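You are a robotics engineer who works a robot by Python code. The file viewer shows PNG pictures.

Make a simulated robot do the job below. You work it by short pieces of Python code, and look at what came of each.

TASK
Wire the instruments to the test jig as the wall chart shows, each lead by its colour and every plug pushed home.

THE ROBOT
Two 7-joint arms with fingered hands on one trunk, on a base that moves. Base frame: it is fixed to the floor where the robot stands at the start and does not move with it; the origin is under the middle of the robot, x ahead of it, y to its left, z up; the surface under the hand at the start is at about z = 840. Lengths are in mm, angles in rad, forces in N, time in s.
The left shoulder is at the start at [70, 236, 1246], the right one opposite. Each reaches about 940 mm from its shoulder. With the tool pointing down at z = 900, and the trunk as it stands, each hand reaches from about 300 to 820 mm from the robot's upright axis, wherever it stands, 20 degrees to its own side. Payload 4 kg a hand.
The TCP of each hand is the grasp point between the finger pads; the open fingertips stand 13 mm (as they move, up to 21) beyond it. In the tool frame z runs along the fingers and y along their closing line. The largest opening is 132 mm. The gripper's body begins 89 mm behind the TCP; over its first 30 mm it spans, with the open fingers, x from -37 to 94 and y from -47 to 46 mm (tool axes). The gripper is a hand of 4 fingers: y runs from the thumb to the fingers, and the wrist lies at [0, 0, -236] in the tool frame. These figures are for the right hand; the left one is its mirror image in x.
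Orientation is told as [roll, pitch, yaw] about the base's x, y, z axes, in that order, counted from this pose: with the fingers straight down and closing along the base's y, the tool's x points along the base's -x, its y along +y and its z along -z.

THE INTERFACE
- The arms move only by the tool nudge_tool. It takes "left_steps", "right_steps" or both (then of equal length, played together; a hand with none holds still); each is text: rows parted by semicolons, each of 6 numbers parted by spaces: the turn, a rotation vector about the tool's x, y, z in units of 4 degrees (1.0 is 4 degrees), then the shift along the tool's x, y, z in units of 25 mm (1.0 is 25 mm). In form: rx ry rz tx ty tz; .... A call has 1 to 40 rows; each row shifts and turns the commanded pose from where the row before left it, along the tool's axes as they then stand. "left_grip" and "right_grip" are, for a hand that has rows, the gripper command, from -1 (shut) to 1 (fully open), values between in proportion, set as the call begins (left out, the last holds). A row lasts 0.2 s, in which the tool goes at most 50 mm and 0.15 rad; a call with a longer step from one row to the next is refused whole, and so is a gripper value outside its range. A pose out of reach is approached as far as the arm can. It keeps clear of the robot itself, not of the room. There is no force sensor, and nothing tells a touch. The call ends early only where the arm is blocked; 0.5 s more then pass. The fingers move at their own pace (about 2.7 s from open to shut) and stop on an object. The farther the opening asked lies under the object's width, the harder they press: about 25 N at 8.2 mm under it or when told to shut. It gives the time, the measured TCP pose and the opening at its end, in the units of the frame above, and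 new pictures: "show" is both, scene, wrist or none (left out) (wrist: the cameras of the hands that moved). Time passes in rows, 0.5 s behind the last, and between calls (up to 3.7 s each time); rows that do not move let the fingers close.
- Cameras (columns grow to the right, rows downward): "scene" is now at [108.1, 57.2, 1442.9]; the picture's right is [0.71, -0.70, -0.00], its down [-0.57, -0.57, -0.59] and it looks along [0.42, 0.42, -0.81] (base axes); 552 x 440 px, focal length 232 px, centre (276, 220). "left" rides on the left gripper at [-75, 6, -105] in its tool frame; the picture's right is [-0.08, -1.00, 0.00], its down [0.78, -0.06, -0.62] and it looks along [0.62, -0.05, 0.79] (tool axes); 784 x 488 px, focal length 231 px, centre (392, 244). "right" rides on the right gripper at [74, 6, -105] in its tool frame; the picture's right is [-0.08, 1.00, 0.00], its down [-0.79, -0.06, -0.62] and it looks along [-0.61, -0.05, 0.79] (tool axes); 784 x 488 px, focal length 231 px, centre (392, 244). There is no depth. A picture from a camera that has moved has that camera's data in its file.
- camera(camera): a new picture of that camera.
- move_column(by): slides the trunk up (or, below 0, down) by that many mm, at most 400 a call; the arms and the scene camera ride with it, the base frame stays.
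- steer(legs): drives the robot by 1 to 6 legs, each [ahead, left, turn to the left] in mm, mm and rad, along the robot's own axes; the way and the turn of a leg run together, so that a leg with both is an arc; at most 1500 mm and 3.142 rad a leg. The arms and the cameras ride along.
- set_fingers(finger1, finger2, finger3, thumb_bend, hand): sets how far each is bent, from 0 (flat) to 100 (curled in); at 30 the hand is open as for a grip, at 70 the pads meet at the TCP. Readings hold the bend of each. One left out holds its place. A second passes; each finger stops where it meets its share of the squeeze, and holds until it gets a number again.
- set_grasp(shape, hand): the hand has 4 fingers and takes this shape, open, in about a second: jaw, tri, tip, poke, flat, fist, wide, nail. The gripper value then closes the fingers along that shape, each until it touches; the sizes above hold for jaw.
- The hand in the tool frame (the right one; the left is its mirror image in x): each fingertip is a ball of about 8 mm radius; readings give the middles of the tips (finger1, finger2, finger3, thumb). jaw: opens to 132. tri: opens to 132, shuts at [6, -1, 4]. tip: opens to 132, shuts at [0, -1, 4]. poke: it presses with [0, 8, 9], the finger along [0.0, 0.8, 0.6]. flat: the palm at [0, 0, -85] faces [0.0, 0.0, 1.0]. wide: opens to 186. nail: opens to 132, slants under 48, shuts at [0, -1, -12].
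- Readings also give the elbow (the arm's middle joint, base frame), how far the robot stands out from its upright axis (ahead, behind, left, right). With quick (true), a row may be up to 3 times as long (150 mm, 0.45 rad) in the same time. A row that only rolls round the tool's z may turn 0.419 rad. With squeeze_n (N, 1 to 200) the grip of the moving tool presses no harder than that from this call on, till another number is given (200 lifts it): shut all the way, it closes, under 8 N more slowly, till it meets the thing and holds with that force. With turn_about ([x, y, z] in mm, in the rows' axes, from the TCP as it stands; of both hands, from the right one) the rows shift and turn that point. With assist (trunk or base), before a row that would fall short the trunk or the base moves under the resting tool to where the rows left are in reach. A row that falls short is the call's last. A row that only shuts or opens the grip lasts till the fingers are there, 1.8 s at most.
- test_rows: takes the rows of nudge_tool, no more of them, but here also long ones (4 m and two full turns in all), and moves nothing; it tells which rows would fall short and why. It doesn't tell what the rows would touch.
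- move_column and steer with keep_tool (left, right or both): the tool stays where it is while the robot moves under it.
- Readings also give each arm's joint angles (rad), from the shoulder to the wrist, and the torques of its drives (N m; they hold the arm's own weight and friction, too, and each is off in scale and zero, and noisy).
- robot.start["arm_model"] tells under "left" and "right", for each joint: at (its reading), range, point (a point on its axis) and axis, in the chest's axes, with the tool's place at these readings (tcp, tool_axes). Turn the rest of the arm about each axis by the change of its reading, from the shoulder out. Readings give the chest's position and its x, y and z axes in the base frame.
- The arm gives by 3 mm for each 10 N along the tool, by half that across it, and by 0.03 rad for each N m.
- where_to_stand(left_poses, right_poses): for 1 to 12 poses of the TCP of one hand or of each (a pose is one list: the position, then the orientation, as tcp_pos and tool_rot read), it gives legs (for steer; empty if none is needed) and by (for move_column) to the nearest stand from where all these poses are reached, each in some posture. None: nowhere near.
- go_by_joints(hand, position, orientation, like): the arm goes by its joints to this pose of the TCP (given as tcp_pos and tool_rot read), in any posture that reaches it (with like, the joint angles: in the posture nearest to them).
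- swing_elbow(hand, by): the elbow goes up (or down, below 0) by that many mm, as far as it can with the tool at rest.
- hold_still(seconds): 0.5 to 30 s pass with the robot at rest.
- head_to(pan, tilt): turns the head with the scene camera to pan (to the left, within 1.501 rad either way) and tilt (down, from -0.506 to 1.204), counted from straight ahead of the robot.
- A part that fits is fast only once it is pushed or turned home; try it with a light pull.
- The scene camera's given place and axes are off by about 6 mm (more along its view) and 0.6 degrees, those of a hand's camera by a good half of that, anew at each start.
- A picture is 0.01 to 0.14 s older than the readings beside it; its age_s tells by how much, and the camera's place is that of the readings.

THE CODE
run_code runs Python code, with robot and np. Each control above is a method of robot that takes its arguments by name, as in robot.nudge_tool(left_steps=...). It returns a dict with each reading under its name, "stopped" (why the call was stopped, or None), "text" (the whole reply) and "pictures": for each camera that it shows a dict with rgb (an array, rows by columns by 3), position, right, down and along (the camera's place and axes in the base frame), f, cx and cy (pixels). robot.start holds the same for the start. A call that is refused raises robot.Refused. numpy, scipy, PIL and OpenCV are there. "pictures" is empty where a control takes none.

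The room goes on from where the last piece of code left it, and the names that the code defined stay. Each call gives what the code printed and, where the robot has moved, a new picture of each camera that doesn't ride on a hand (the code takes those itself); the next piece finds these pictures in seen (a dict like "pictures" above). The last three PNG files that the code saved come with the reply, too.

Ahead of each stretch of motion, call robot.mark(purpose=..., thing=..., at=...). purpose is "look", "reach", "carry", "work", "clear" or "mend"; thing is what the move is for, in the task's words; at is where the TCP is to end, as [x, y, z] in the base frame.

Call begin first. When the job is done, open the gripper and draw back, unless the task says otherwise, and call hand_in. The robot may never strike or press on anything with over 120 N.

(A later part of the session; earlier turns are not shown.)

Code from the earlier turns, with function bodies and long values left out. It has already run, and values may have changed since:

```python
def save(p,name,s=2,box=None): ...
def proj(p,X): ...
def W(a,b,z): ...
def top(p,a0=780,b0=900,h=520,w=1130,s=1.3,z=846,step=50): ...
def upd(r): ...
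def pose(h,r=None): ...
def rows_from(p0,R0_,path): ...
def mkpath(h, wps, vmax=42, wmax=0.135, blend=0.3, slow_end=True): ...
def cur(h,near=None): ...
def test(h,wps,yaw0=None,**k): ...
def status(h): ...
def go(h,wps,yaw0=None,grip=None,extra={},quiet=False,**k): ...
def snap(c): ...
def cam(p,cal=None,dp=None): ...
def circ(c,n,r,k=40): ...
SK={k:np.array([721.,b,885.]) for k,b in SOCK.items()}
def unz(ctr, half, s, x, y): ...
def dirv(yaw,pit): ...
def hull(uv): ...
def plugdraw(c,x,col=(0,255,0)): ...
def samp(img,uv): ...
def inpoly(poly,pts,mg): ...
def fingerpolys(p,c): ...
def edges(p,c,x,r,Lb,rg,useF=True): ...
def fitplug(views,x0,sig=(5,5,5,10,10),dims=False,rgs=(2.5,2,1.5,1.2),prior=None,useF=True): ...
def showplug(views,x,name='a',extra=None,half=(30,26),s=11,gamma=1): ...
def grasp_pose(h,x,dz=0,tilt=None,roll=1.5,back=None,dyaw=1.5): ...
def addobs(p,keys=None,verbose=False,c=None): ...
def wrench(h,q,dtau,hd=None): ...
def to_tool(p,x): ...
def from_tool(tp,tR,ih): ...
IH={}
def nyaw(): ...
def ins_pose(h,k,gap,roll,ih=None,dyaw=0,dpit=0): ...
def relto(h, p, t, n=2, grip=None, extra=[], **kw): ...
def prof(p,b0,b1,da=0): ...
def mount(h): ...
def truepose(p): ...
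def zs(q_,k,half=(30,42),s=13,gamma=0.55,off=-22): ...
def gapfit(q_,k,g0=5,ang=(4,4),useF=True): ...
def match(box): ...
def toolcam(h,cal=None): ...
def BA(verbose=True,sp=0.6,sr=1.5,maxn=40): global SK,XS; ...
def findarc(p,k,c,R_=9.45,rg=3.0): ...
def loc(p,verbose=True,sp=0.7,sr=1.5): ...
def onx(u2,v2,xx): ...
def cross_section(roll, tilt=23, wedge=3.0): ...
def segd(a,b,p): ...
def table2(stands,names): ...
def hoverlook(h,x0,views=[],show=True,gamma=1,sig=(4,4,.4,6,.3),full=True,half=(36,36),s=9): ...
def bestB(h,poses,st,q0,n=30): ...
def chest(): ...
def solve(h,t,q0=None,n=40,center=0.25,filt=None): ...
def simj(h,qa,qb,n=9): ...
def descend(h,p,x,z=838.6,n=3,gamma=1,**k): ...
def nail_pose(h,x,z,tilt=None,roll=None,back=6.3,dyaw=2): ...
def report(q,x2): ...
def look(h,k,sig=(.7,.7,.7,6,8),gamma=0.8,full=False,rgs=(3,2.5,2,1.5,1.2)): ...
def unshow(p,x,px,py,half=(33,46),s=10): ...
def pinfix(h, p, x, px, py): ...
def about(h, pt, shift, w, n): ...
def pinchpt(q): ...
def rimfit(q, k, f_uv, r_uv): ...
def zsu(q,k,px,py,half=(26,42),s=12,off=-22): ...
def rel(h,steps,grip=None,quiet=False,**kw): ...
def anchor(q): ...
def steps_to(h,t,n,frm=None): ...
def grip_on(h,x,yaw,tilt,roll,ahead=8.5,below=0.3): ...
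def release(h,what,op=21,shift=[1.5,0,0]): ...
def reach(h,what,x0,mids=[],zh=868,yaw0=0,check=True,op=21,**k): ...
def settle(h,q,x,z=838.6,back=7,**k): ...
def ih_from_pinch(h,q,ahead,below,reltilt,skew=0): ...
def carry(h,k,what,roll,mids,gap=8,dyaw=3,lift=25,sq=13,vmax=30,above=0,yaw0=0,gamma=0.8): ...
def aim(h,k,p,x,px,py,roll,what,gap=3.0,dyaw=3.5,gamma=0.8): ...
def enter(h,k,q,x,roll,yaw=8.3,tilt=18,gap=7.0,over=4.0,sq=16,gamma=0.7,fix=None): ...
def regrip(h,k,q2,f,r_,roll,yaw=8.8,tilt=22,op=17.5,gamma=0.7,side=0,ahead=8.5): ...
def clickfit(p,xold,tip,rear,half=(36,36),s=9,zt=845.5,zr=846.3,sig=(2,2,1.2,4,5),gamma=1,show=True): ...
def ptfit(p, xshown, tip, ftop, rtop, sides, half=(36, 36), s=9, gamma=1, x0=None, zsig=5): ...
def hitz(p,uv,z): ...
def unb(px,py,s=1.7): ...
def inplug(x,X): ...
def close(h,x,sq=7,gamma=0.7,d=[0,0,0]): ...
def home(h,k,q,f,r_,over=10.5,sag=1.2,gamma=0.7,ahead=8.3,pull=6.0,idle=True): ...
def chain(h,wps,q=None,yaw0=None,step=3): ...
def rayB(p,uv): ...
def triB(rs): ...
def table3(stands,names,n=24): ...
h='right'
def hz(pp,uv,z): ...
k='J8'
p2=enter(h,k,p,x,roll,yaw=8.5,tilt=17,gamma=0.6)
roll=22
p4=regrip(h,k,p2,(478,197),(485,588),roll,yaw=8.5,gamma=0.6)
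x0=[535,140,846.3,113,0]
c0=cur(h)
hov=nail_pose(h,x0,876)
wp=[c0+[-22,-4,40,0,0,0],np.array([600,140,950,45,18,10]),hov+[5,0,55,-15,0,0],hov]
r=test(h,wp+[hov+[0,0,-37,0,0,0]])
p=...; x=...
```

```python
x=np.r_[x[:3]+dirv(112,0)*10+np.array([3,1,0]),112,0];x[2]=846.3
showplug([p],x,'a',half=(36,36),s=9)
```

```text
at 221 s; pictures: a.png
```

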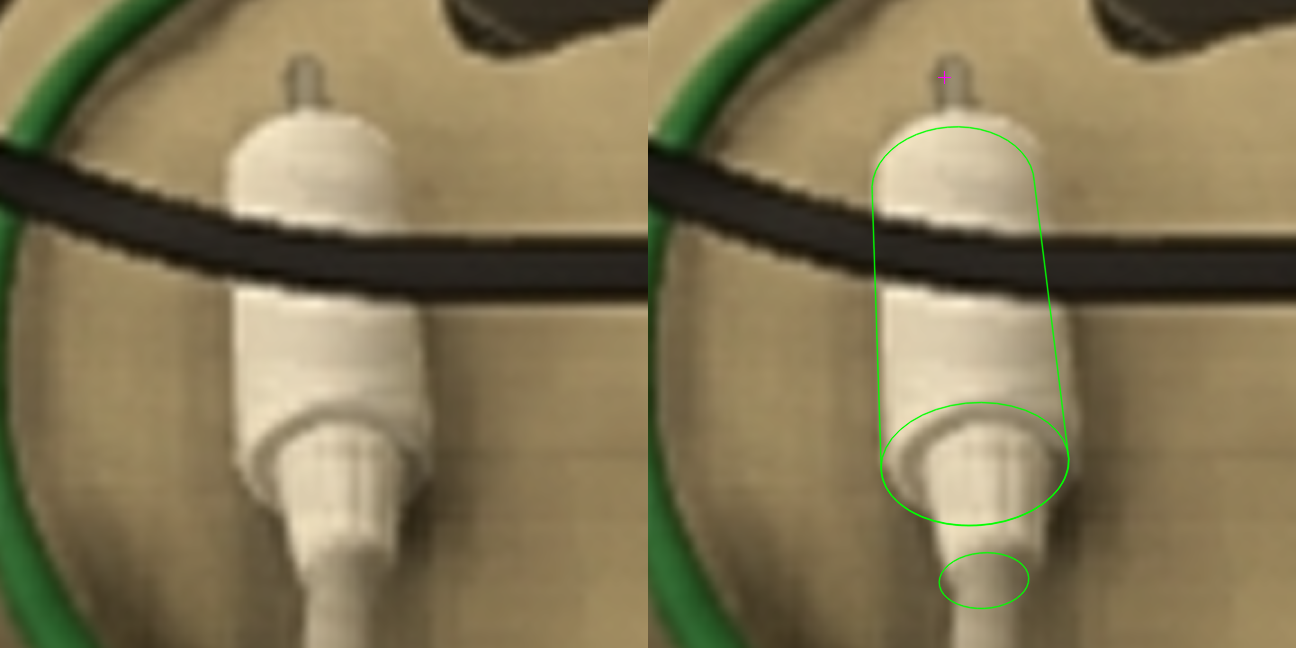

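```python
x[2]=846.5
x=ptfit(p,x,(304,70),(310,112),(340,400),[(230,185),(239,440),(395,175),(428,440)],zsig=0.4)
q_,x2=descend(h,p,x,z=838.3,back=7,n=3)
showplug([q_],x2,'a',half=(36,36),s=9);save(q_['rgb'][::-1,::-1],'b',1.4)
```

```text
plug [537.16 145.84 846.66 111.8    1.46] sd [0.2  0.41 0.39 0.4  0.57] res [ 0.12  1.24 -2.07  0.71  0.55  0.43  0.4   0.47  0.39  0.15]
delta [  3.38   1.07 -37.59] [-0.06 -0.6  -1.19]
right t 221.8 pose [540.6 139.6 839.9 114.   16.    2.7] open 20.9 q [ 1.77  0.17 -2.23  1.53 -0.74  0.41 -0.56] elbow [ 440. -140. 1295.] stopped None
   tips [[23.3, 101.1, -11.2], [0.2, 19.1, -10.9], [-23.2, 102.7, -12.3], [-0.5, -20.6, -12.6]] tq [15.47, 0.93, 5.72, -1.99, 0.31, 0.06, 0.05]
true [539.58 141.79 839.44] plug [538.05 144.17 847.45 111.32   1.53] ahead of pinch 5.8 side 1.1 below 3.3 skew -2.7
at 222 s; pictures: scene, a.png, b.png
```

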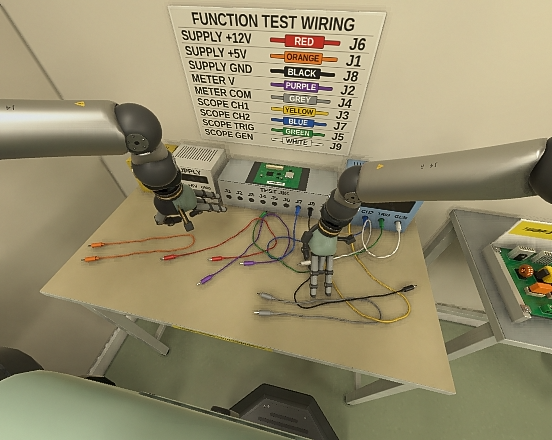

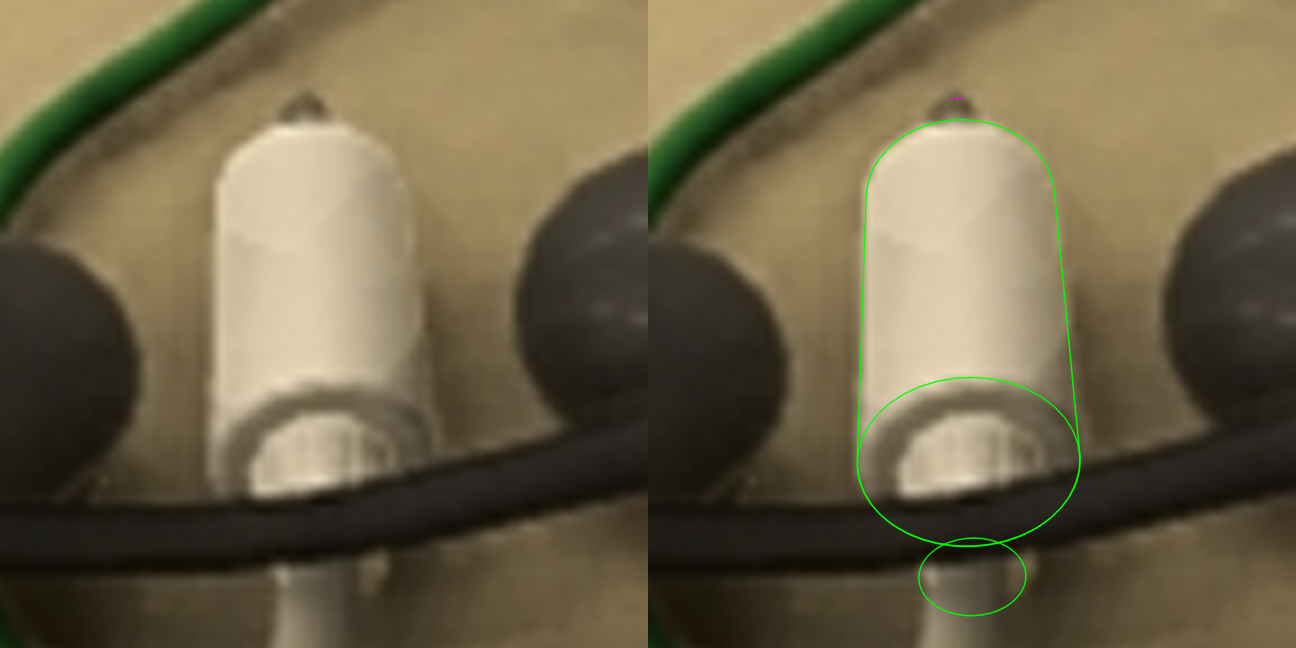

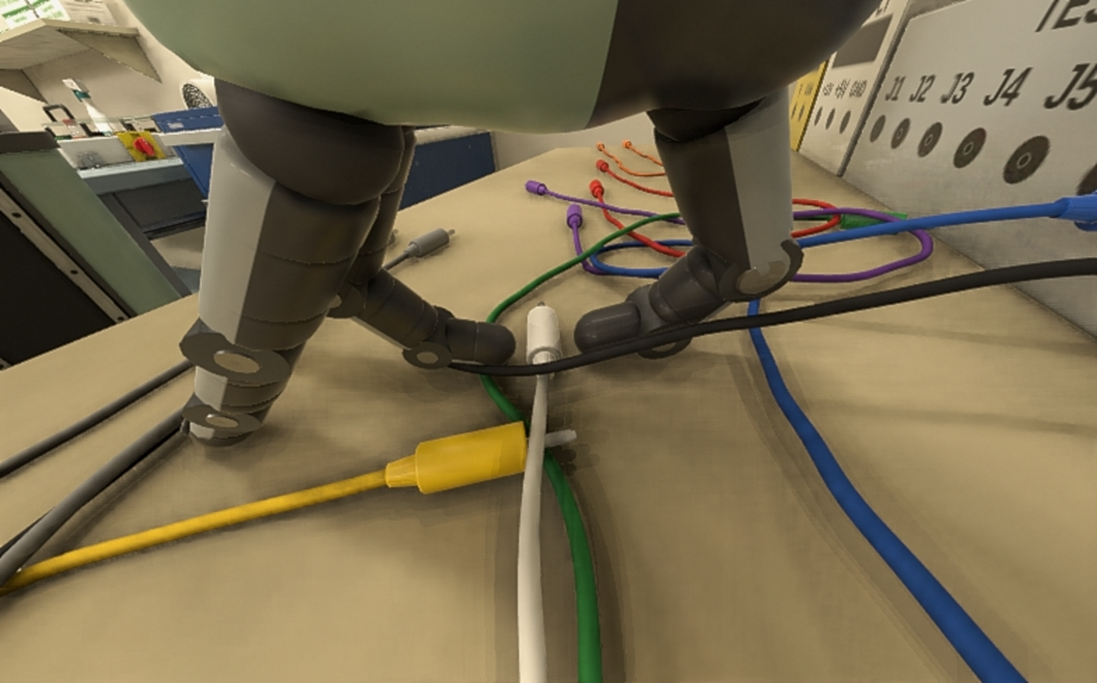

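```python
rel(h,[np.r_[-0.5,-0.3,-1.2]],quiet=True)
x2[2]=846.7;x2[:2]+=dirv(x2[3],0)[:2]*0.9
q_,x=close(h,x2,gamma=0.9)
```

```text
right t 223.9 pose [538.4 139.  839.3 114.1  16.    3.3] open 7.4 q [ 1.77  0.17 -2.23  1.53 -0.74  0.42 -0.56] elbow [ 443. -138. 1296.] stopped None
   tips [[22.9, 98.3, -8.0], [0.1, 11.2, -11.1], [-22.8, 95.8, -5.8], [0.2, -14.3, -13.4]] tq [15.12, 0.13, 5.77, -2.99, 0.6, -0.67, -0.03]
true [536.9  139.76 838.46] plug [536.93 142.72 847.06 112.65   2.23] ahead of pinch 6.1 side 0.2 below 3.3 skew -1.2 rel tilt 13.6
at 224 s; pictures: scene, a.png
```

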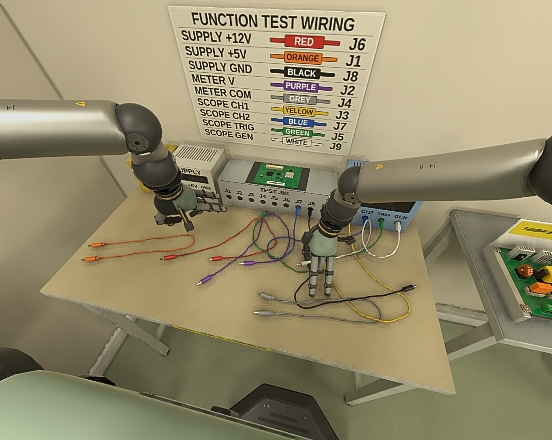

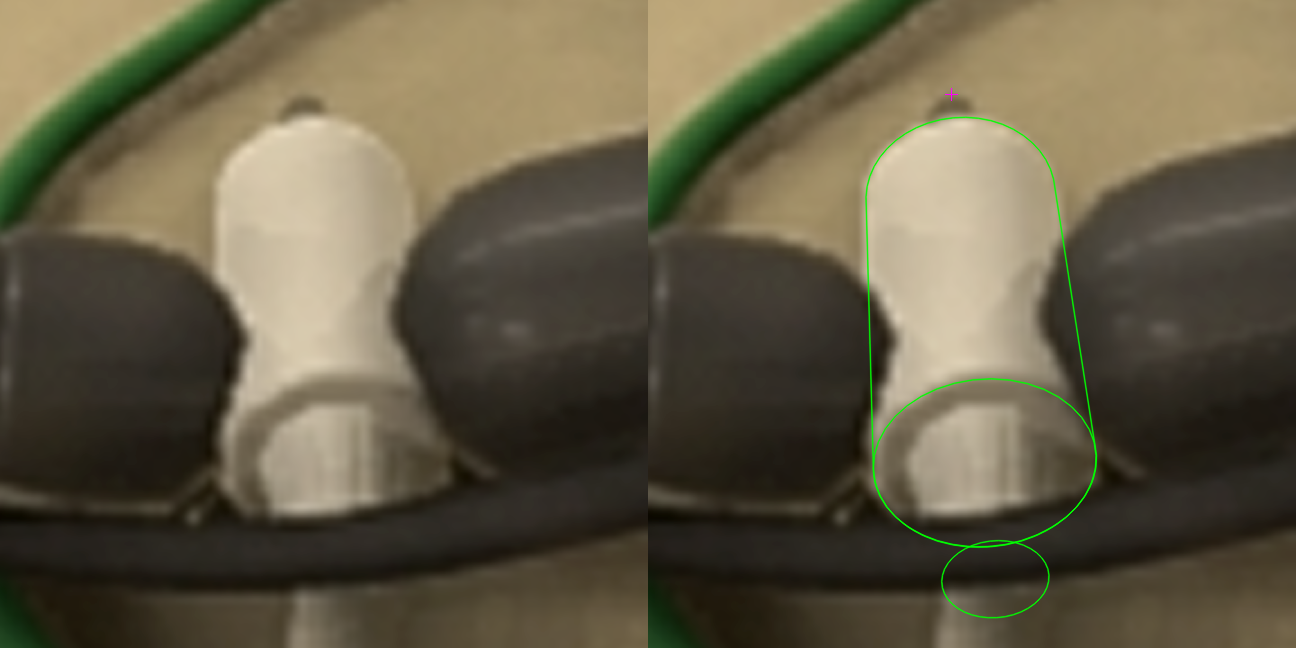

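```python
IH[h]=ih_from_pinch(h,q_,6.6,4.0,15.0,-1)
k='J9';what='white plug to J9';roll=20
c0=cur(h)
r=carry(h,k,what,roll,[c0+[-14,34,32,0,0,0],np.array([550,190,920,90,20,3]),np.array([600,150,935,42,18,12])],lift=10,above=14,vmax=28)
if r: p,x,e=r
s=snap('scene');save(top(s),'c',1)
```

```text
18 rows
every row is in reach
right fingertips at the last pose, as now bent (base frame): [[552.0, 407.0, 912.0], [603.0, 336.0, 891.0], [595.0, 419.0, 922.0], [612.0, 314.0, 884.0]]
right t 228.0 pose [684.4 113.8 877.8   3.1  15.8  20.4] open 6.8 q [ 1.56  0.39 -1.83  1.41 -0.86 -0.01  1.02] elbow [ 426. -211. 1236.] stopped None
   tips [[23.0, 77.9, 4.5], [0.1, 11.2, -11.1], [-22.9, 77.9, 3.3], [0.2, -14.3, -13.4]] tq [16.45, -0.27, 7.68, -0.24, 0.92, -0.14, 0.06]
loc [ 0.26 -0.07 -1.21  0.08  0.21  0.09] {'GND': [-0.8, -0.1], 'J1': [-0.0, 0.0], 'J2': [0.1, 0.0], 'J3': [0.1, 0.0], 'J4': [-0.0, 0.0], 'J6*': [-0.0, -0.0], 'J8*': [-0.2, -0.1], 'J9*': [-0.0, -0.0], 'CH2*': [-0.3, 0.1], 'TRIG*': [0.2, -0.1]}
moved in hand [-0.62 -0.25  0.73 -0.86  1.89] sd [0.44 0.13 0.33 0.29 0.65]
true [683.98 113.29 877.18] plug [686.7  109.62 884.94   0.88   2.39] ahead of pinch 5.9 side 0.1 below 3.5 skew -1.1 rel tilt 12.9
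tip - socket [-9.3  -3.7   1.23]
at 228 s; pictures: scene, a.png, b.png, c.png
```

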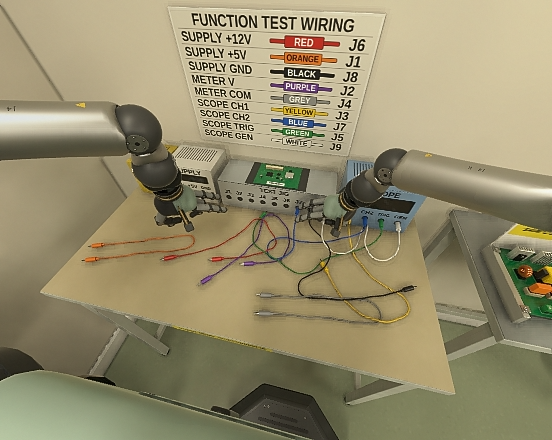

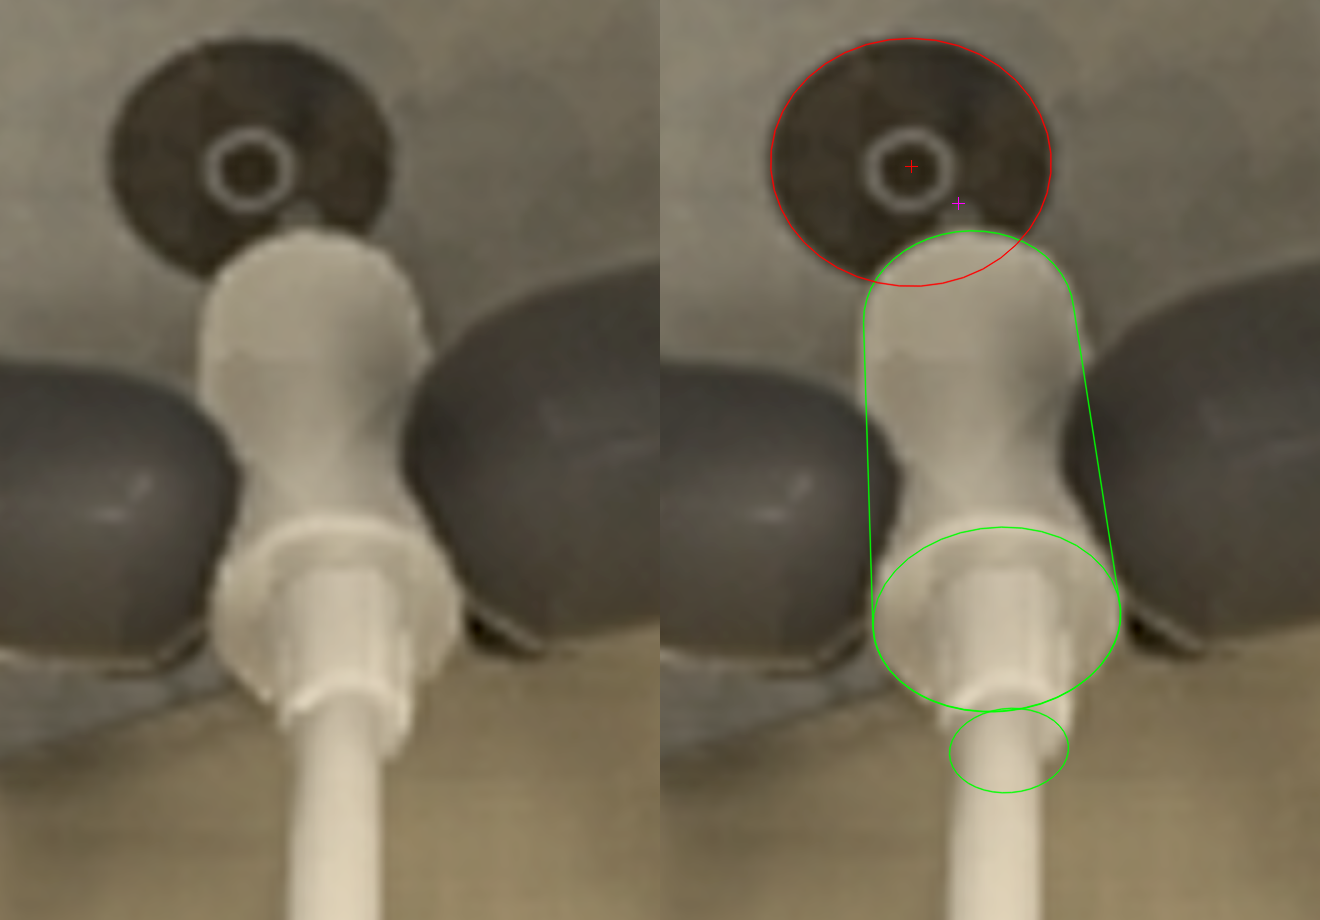

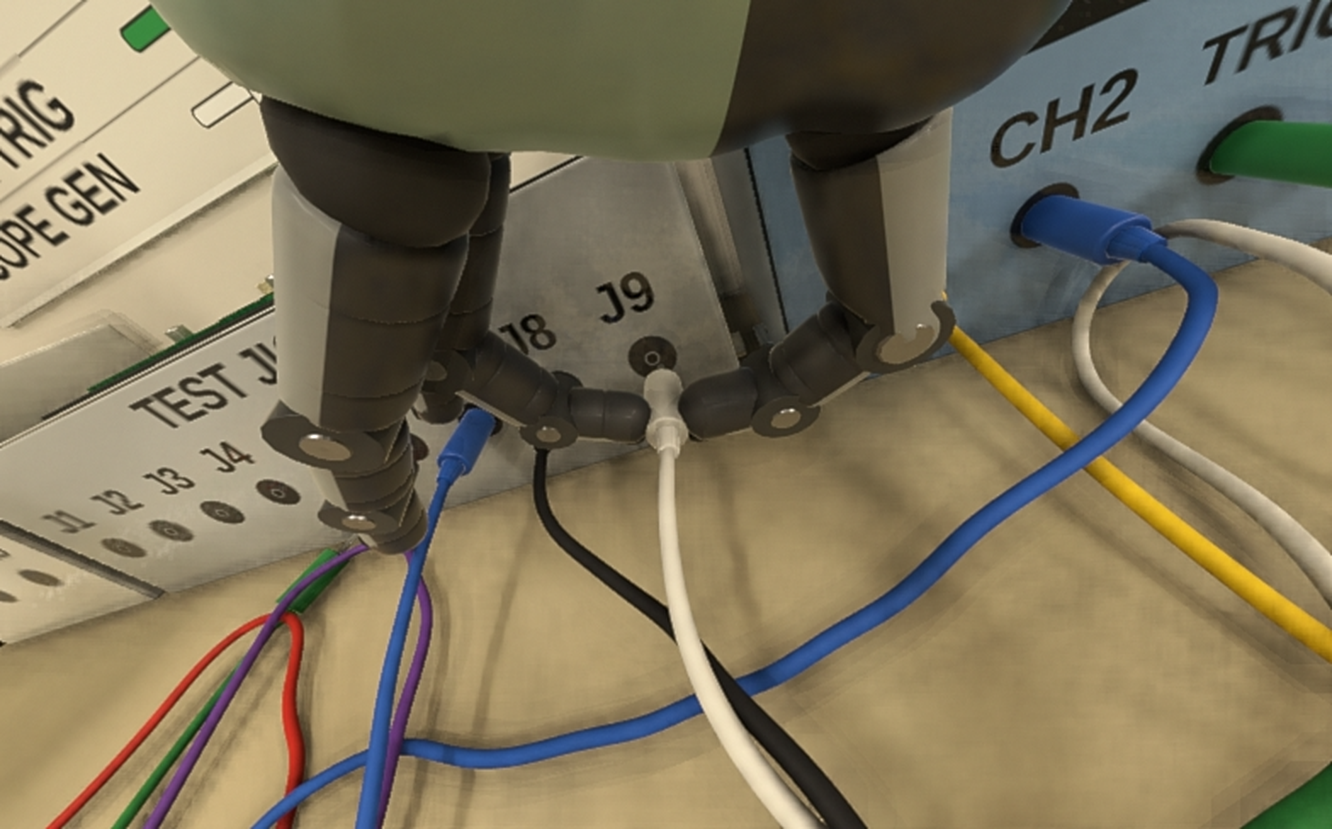

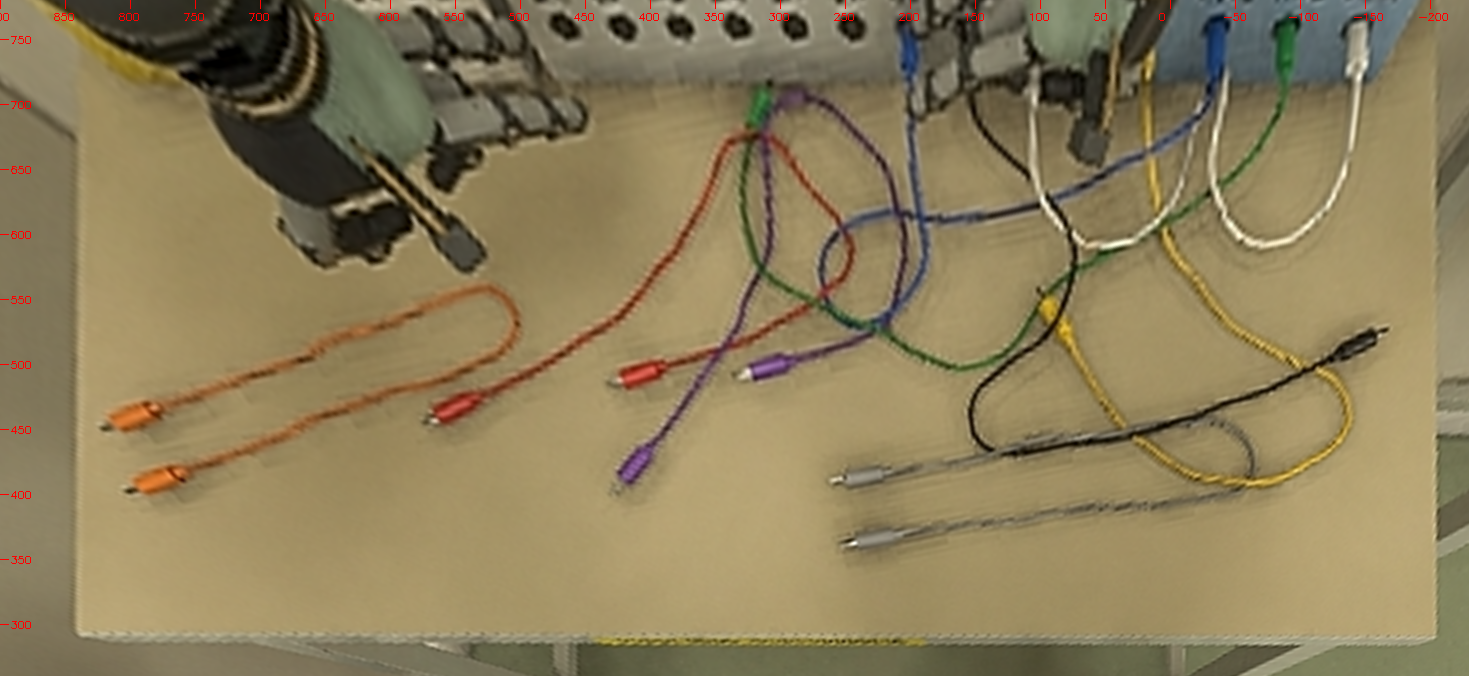

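```python
p,x=aim(h,k,p,x,299,218,roll,what,gamma=0.8)
```

```text
plug [686.71 109.73 884.58   1.38   0.82] tip [712.95 110.36 884.96]
delta [ 6.22  2.71 -0.18]
right t 228.8 pose [690.1 117.5 876.9   4.1  15.9  19.8] open 6.8 q [ 1.56  0.37 -1.84  1.37 -0.86  0.01  0.99] elbow [ 432. -199. 1234.] stopped None
   tips [[23.0, 77.9, 4.5], [0.1, 11.2, -11.1], [-22.9, 77.9, 3.3], [0.2, -14.3, -13.4]] tq [16.34, -0.26, 7.75, -0.54, 0.82, -0.12, 0.08]
tip - socket [-3.48  1.16  0.12] [692.53 113.75 884.5    2.45   0.94]
at 229 s; pictures: scene, a.png
```

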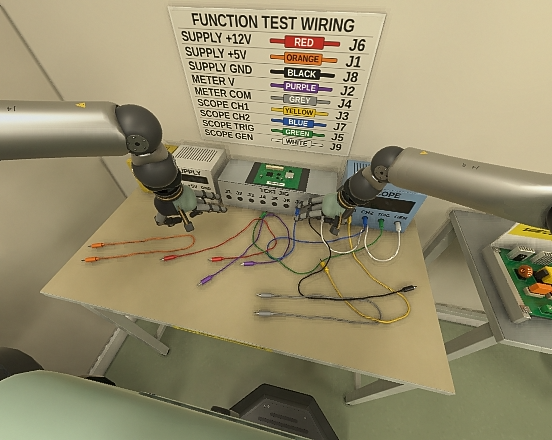

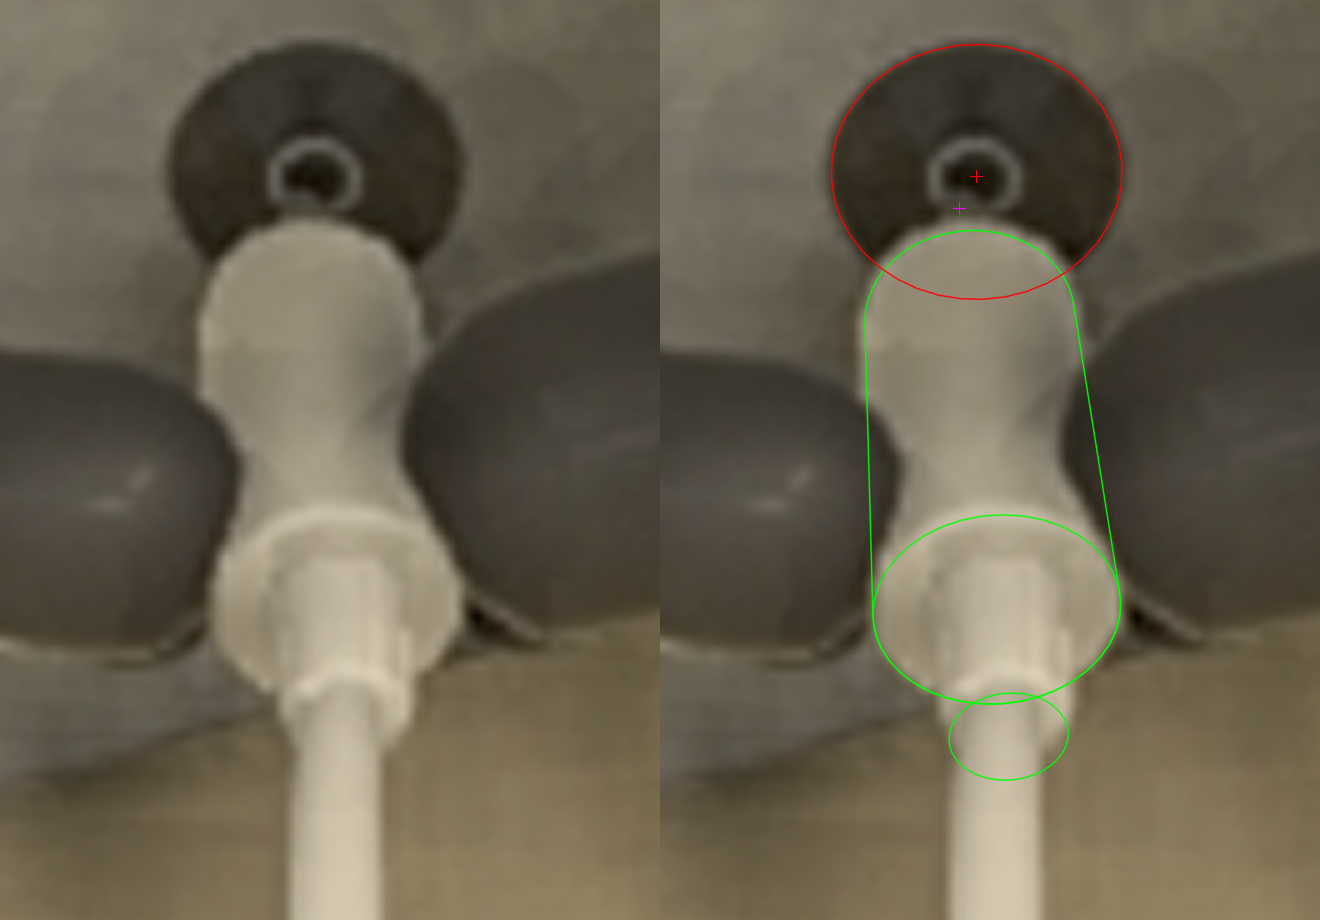

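```python
p2=enter(h,k,p,x,roll,yaw=8.0,tilt=19.5,gamma=0.8,fix=(-1.1,0.4))
tp,tR=truepose(p2)
for i,t_ in enumerate(p2['tips']): print(i,t_,tp+tR@t_)
```

```text
right t 230.2 pose [697.6 117.6 878.4   8.   19.1  20. ] open 6.4 q [ 1.56  0.38 -1.84  1.36 -0.82  0.01  0.92] elbow [ 429. -203. 1235.] stopped None
   tips [[23.6, 77.0, 4.2], [-0.5, 9.9, -11.6], [-23.3, 76.4, 3.1], [0.2, -14.3, -13.4]] tq [19.96, -0.31, 10.04, -2.78, 2.59, -1.38, -0.01]
[698.47 116.25 877.73] cmd [703.43 118.01 878.68] [27.0, 74.0, 27.0, 89.0]
0 [23.6 77.   4.2] [667.07 188.9  893.24]
1 [ -0.5   9.9 -11.6] [694.41 121.2  891.59]
2 [-23.3  76.4   3.1] [711.45 188.91 908.43]
3 [  0.2 -14.3 -13.4] [696.42  98.03 884.64]
at 230 s; pictures: scene, a.png
```

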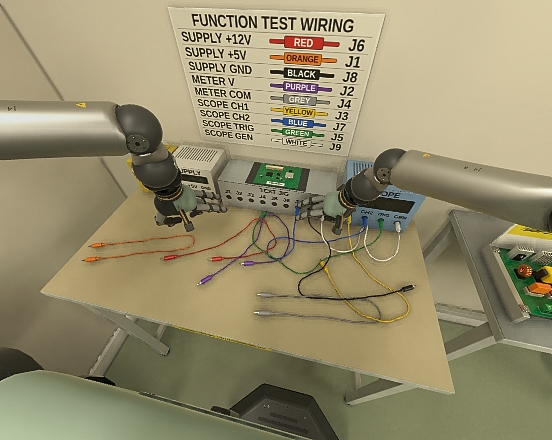

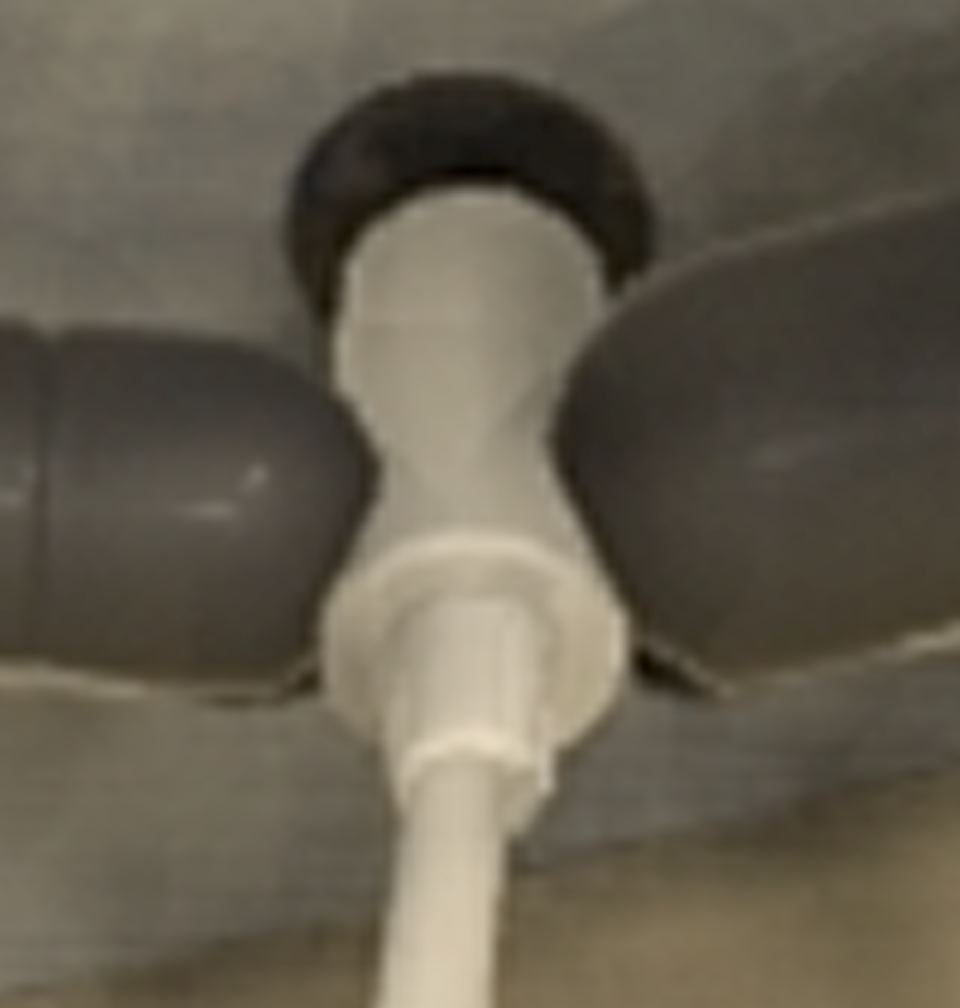

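```python
roll=21
p4=regrip(h,k,p2,(475,188),(476,546),roll,yaw=8.0,tilt=23,gamma=0.8)
save(p4['rgb'][::-1,::-1],'b',1.4)
```

```text
gap 5.0 yaw 2.3 pitch 3.8 res [ 0.11 -0.   -0.    0.  ]
true [698.47 116.25 877.73] plug [703.99 113.   883.59   2.26   3.8 ] ahead of pinch 8.4 side 0.3 below 5.8 skew -4.1 rel tilt 13.5
right t 232.1 pose [698.3 118.4 874.3   8.2  22.8  21.3] open 17.6 q [ 1.53  0.42 -1.84  1.44 -0.75 -0.08  0.92] elbow [ 426. -219. 1224.] stopped None
   tips [[23.1, 99.9, -10.4], [0.1, 17.1, -9.8], [-23.1, 102.1, -11.3], [0.4, -19.7, -12.1]] tq [16.58, 0.12, 7.88, -0.27, 1.08, -0.08, -0.02]
true [698.34 118.2  873.56] miss [1.17 0.9  0.01]
at 232 s; pictures: scene, a.png, b.png
```

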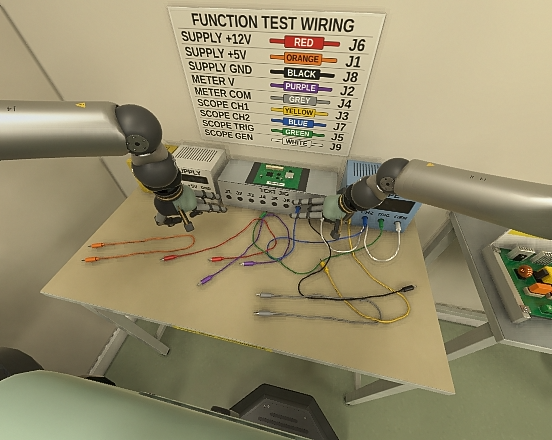

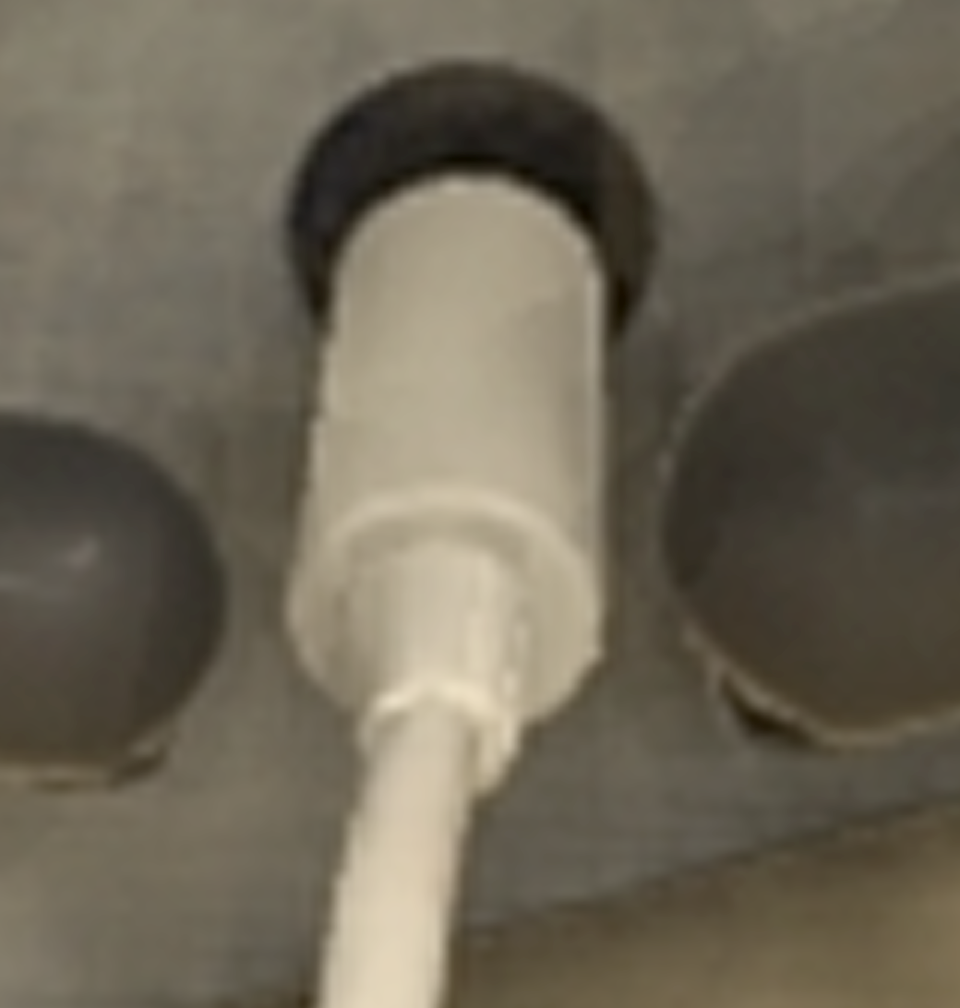

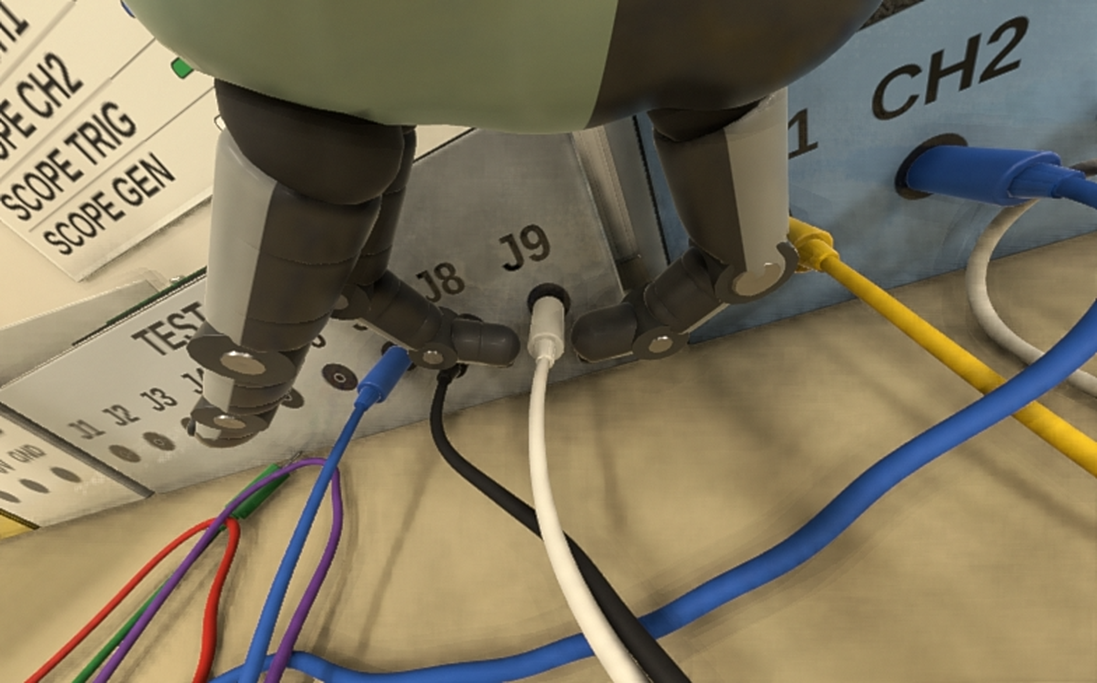

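```python
p6,p8=home(h,k,p4,(470,175),(447,500),gamma=0.8)
```

```text
gap 4.9 yaw -0.2 pitch 3.9 res [ 0.06  0.   -0.   -0.  ]
true [698.34 118.2  873.56] plug [704.13 113.78 883.56  -0.19   3.94] ahead of pinch 9.7 side 0.4 below -0.1 skew -6.3 rel tilt 15.9
fix [1.52 1.31 0.08]
home at [706.45 119.51 875.45]
idle finger 3 clear -0.594868974105907 [15.0, 74.0, 17.0, 91.0]
right t 236.3 pose [707.9 120.  873.3   8.   22.7  20.6] open 87.3 q [ 1.55  0.38 -1.86  1.38 -0.75 -0.05  0.92] elbow [ 427. -204. 1228.] stopped None
   tips [[22.8, 85.5, -0.1], [0.1, 10.1, -12.5], [-23.0, 102.3, -13.5], [-0.2, -14.2, -14.7]] tq [23.57, 1.33, 13.13, -6.28, 4.84, -3.36, -0.04]
[708.6  119.93 872.94] [19.0, 74.0, 0.0, 91.0]
right t 237.2 pose [707.5 120.8 872.5   7.8  23.3  20.7] open 87.1 q [ 1.55  0.4  -1.86  1.42 -0.74 -0.08  0.94] elbow [ 427. -213. 1226.] stopped None
   tips [[22.8, 85.5, -0.1], [0.1, 10.1, -12.5], [-23.0, 102.3, -13.5], [-0.2, -14.2, -14.7]] tq [16.94, -1.7, 9.14, 1.33, 1.08, 0.79, 0.03]
[707.17 119.92 873.01]
at 237 s; pictures: scene, a.png
```

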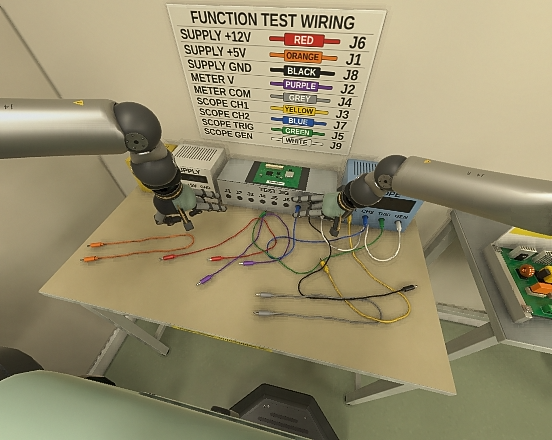

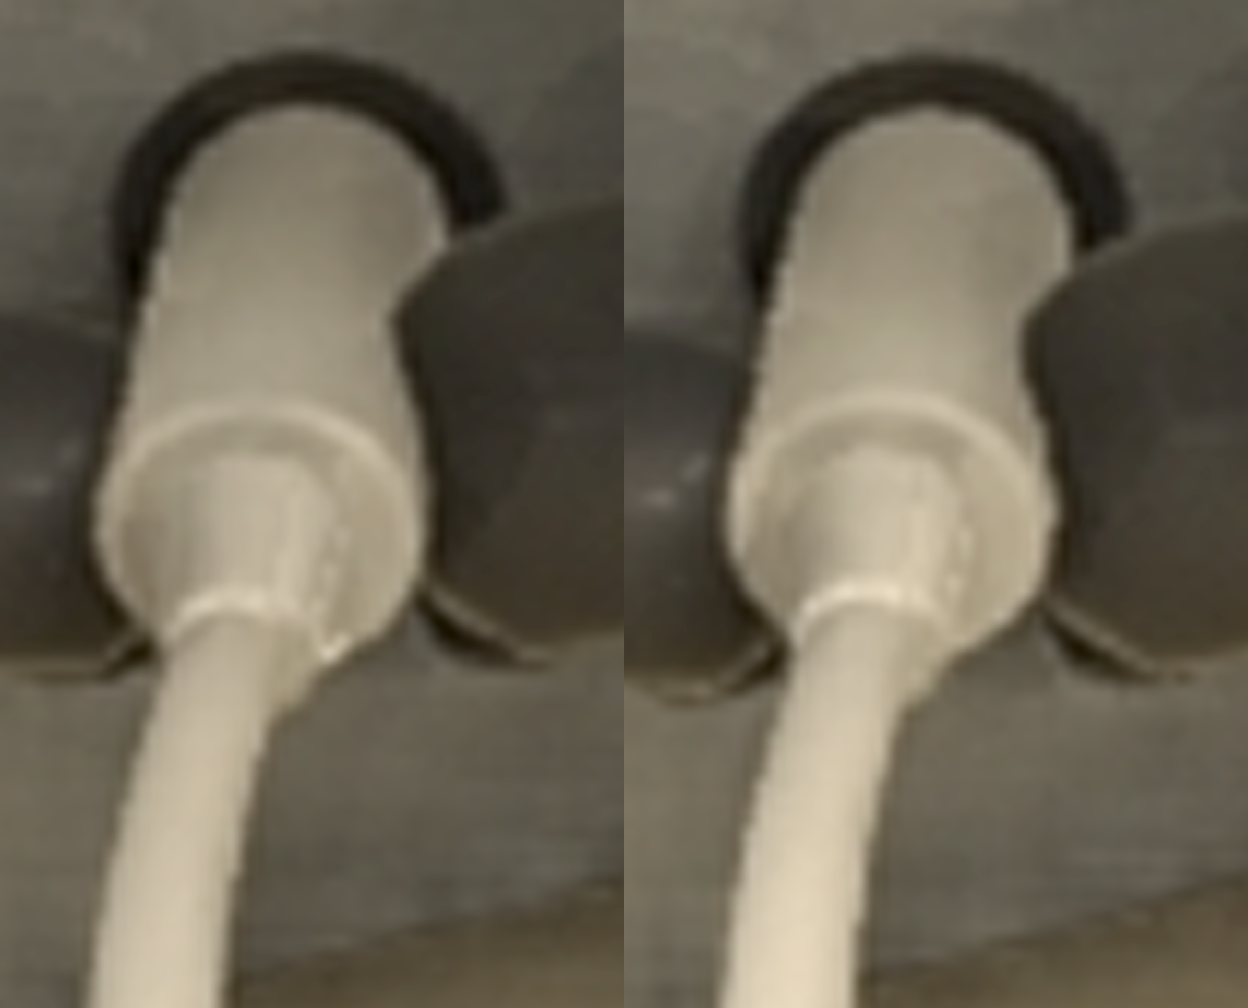

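```python
for q__,f_,r__ in ((p6,(305,104),(262,412)),(p8,(935-624,110),(890-624,403))):
    xr=rimfit(q__,k,zsu(q__,k,*f_),zsu(q__,k,*r__))
showplug([p8],xr,'a',half=(33,46),s=10,gamma=0.8,extra=lambda c:[(proj(c,circ(SK[k],[1,0,0],9.4)),(255,0,0))])
pl=loc(snap('left'));c=cam(pl,dp=pl['dp']);print(proj(c,SK['J9']),proj(c,SK['J8']))
```

```text
gap -1.6 yaw -1.9 pitch 0.4 res [-0.16 -0.01 -0.    0.  ]
gap -1.1 yaw -1.5 pitch 0.1 res [ 0.01  0.    0.   -0.  ]
loc [ 0.29  0.06  0.42 -0.23 -0.46  0.56] {'V': [1.4, 1.1], 'COM': [1.6, 1.1], 'P12': [-0.9, -0.3], 'P5': [-0.9, -0.3], 'J1': [0.0, 0.1], 'J2': [0.1, 0.1], 'J4': [-0.0, -0.0]}
[-754.23 -255.83] [-430.14 -102.06]
at 237 s; pictures: a.png
```

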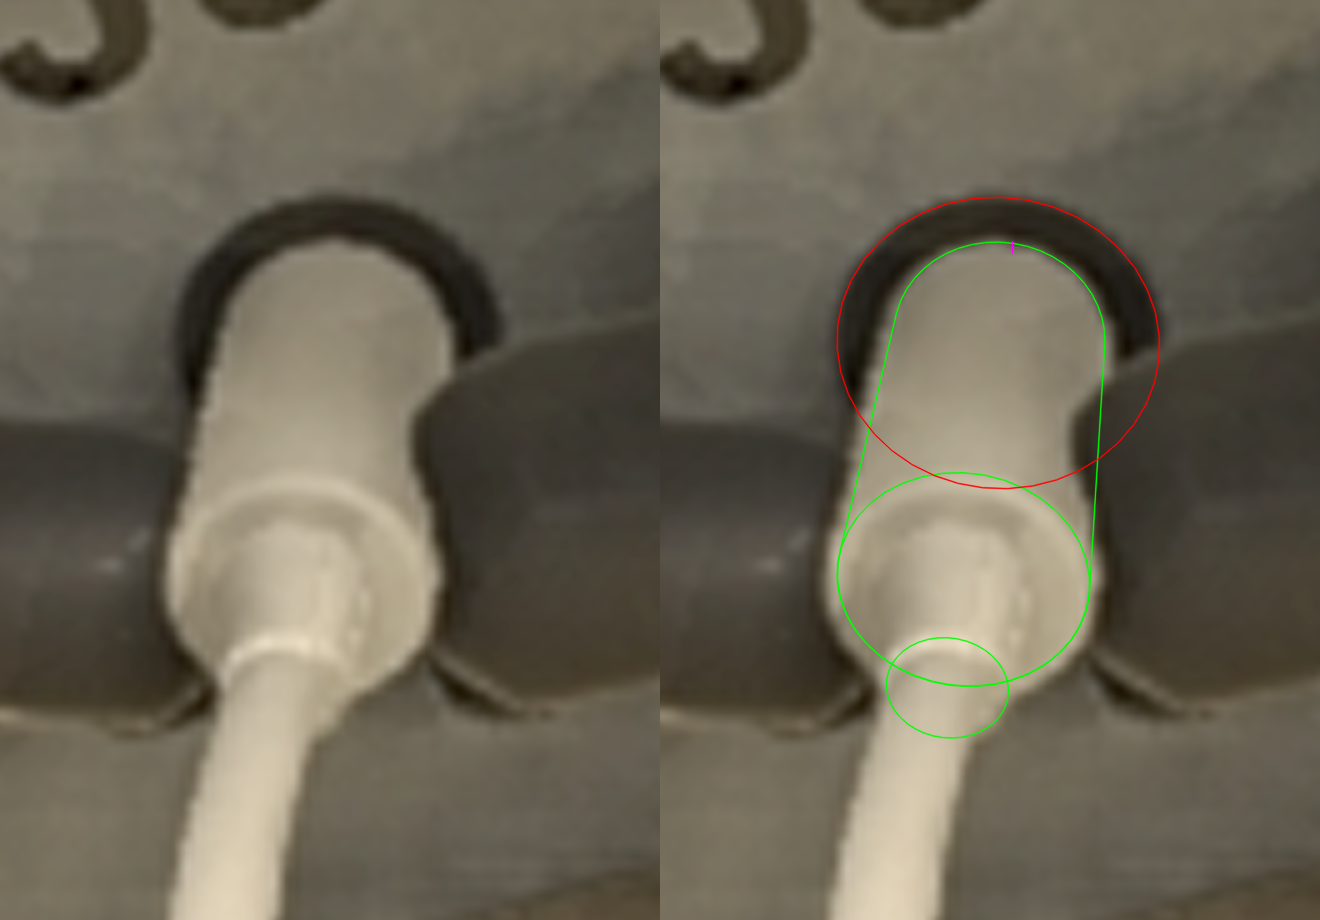

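```python
def go2(wl,wr,yl=None,yr=None,gl=None,gr=None,dry=False,**k):
    R={}
    for hh,wps,y0 in (('left',wl,yl),('right',wr,yr)):
        path,X=mkpath(hh,[cur(hh,y0)]+list(wps),**k);R[hh]=rows_from(*pose(hh),path)
    n=max(len(v) for v in R.values());print({a:len(v) for a,v in R.items()})
    for hh in R: R[hh]+=['0 0 0 0 0 0']*(n-len(R[hh]))
    kw={hh+'_steps':'; '.join(R[hh]) for hh in R}
    if dry: r=robot.test_rows(**kw);print(r['text']);return r
    if gl is not None: kw['left_grip']=gl/66-1
    if gr is not None: kw['right_grip']=gr/66-1
    r=upd(robot.nudge_tool(**kw));print(r['stopped']);status('left');status('right');return r
h='left'
x0=[425,412,846.3,-219,0]
hov=nail_pose(h,x0,876)
wl=[np.array([500,440,965,-60,14,-3]),np.array([450,405,945,-175,14,-3]),hov+[0,0,35,8,0,0],hov]
c0=cur('right')
wr=[c0+[-24,-6,42,0,0,0],np.array([600,40,1000,12,18,8]),np.array([470,-270,1090,25,12,0])]
chain('left',wl,step=4)
r=go2(wl,wr,dry=True,wmax=0.146)
```

```text
[541. 487. 959.  35.  18.  -3.] [ 2.1   1.04 -2.18  2.1  -1.28 -0.16  1.62] 0.19 [ 284.  657. 1327.]
[528. 472. 961.   5.  16.  -3.] [ 2.04  1.2  -2.07  2.14 -1.23 -0.11  1.  ] 0.23 [ 247.  683. 1300.]
[515. 457. 963. -26.  15.  -3.] [ 2.    1.25 -2.    2.11 -1.21  0.04  0.41] 0.25 [ 233.  691. 1289.]
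[501. 443. 963. -57.  14.  -3.] [ 2.01  1.22 -2.03  2.05 -1.22  0.2  -0.13] 0.25 [ 244.  685. 1295.]
[488. 432. 960. -87.  14.  -3.] [ 2.04  1.12 -2.11  1.99 -1.23  0.33 -0.64] 0.24 [ 267.  671. 1310.]
[ 475.  422.  955. -118.   14.   -3.] [ 2.07  1.   -2.19  1.95 -1.24  0.42 -1.13] 0.22 [ 297.  647. 1330.]
[ 462.  413.  950. -149.   14.   -3.] [ 2.09  0.86 -2.25  1.96 -1.25  0.45 -1.58] 0.21 [ 326.  617. 1349.]
[ 447.  406.  940. -179.   14.   -3.] [ 2.09  0.75 -2.29  2.01 -1.26  0.41 -1.99] 0.21 [ 348.  588. 1362.]
[ 430.  411.  912. -210.   16.   -3.] [ 2.05  0.67 -2.32  2.08 -1.26  0.28 -2.39] 0.21 [ 368.  566. 1357.]
[ 428.  411.  876. -221.   16.   -3.] [ 1.95  0.64 -2.32  2.08 -1.24  0.15 -2.54] 0.22 [ 383.  558. 1333.]
{'left': 33, 'right': 14}
every row is in reach
left fingertips at the last pose, as now bent (base frame): [[334.0, 612.0, 887.0], [282.0, 542.0, 888.0], [293.0, 629.0, 900.0], [268.0, 507.0, 888.0]]
right fingertips at the last pose, as now bent (base frame): [[455.0, -59.0, 1086.0], [522.0, -99.0, 1102.0], [473.0, -16.0, 1108.0], [538.0, -116.0, 1104.0]]
at 237 s; pictures: scene
```

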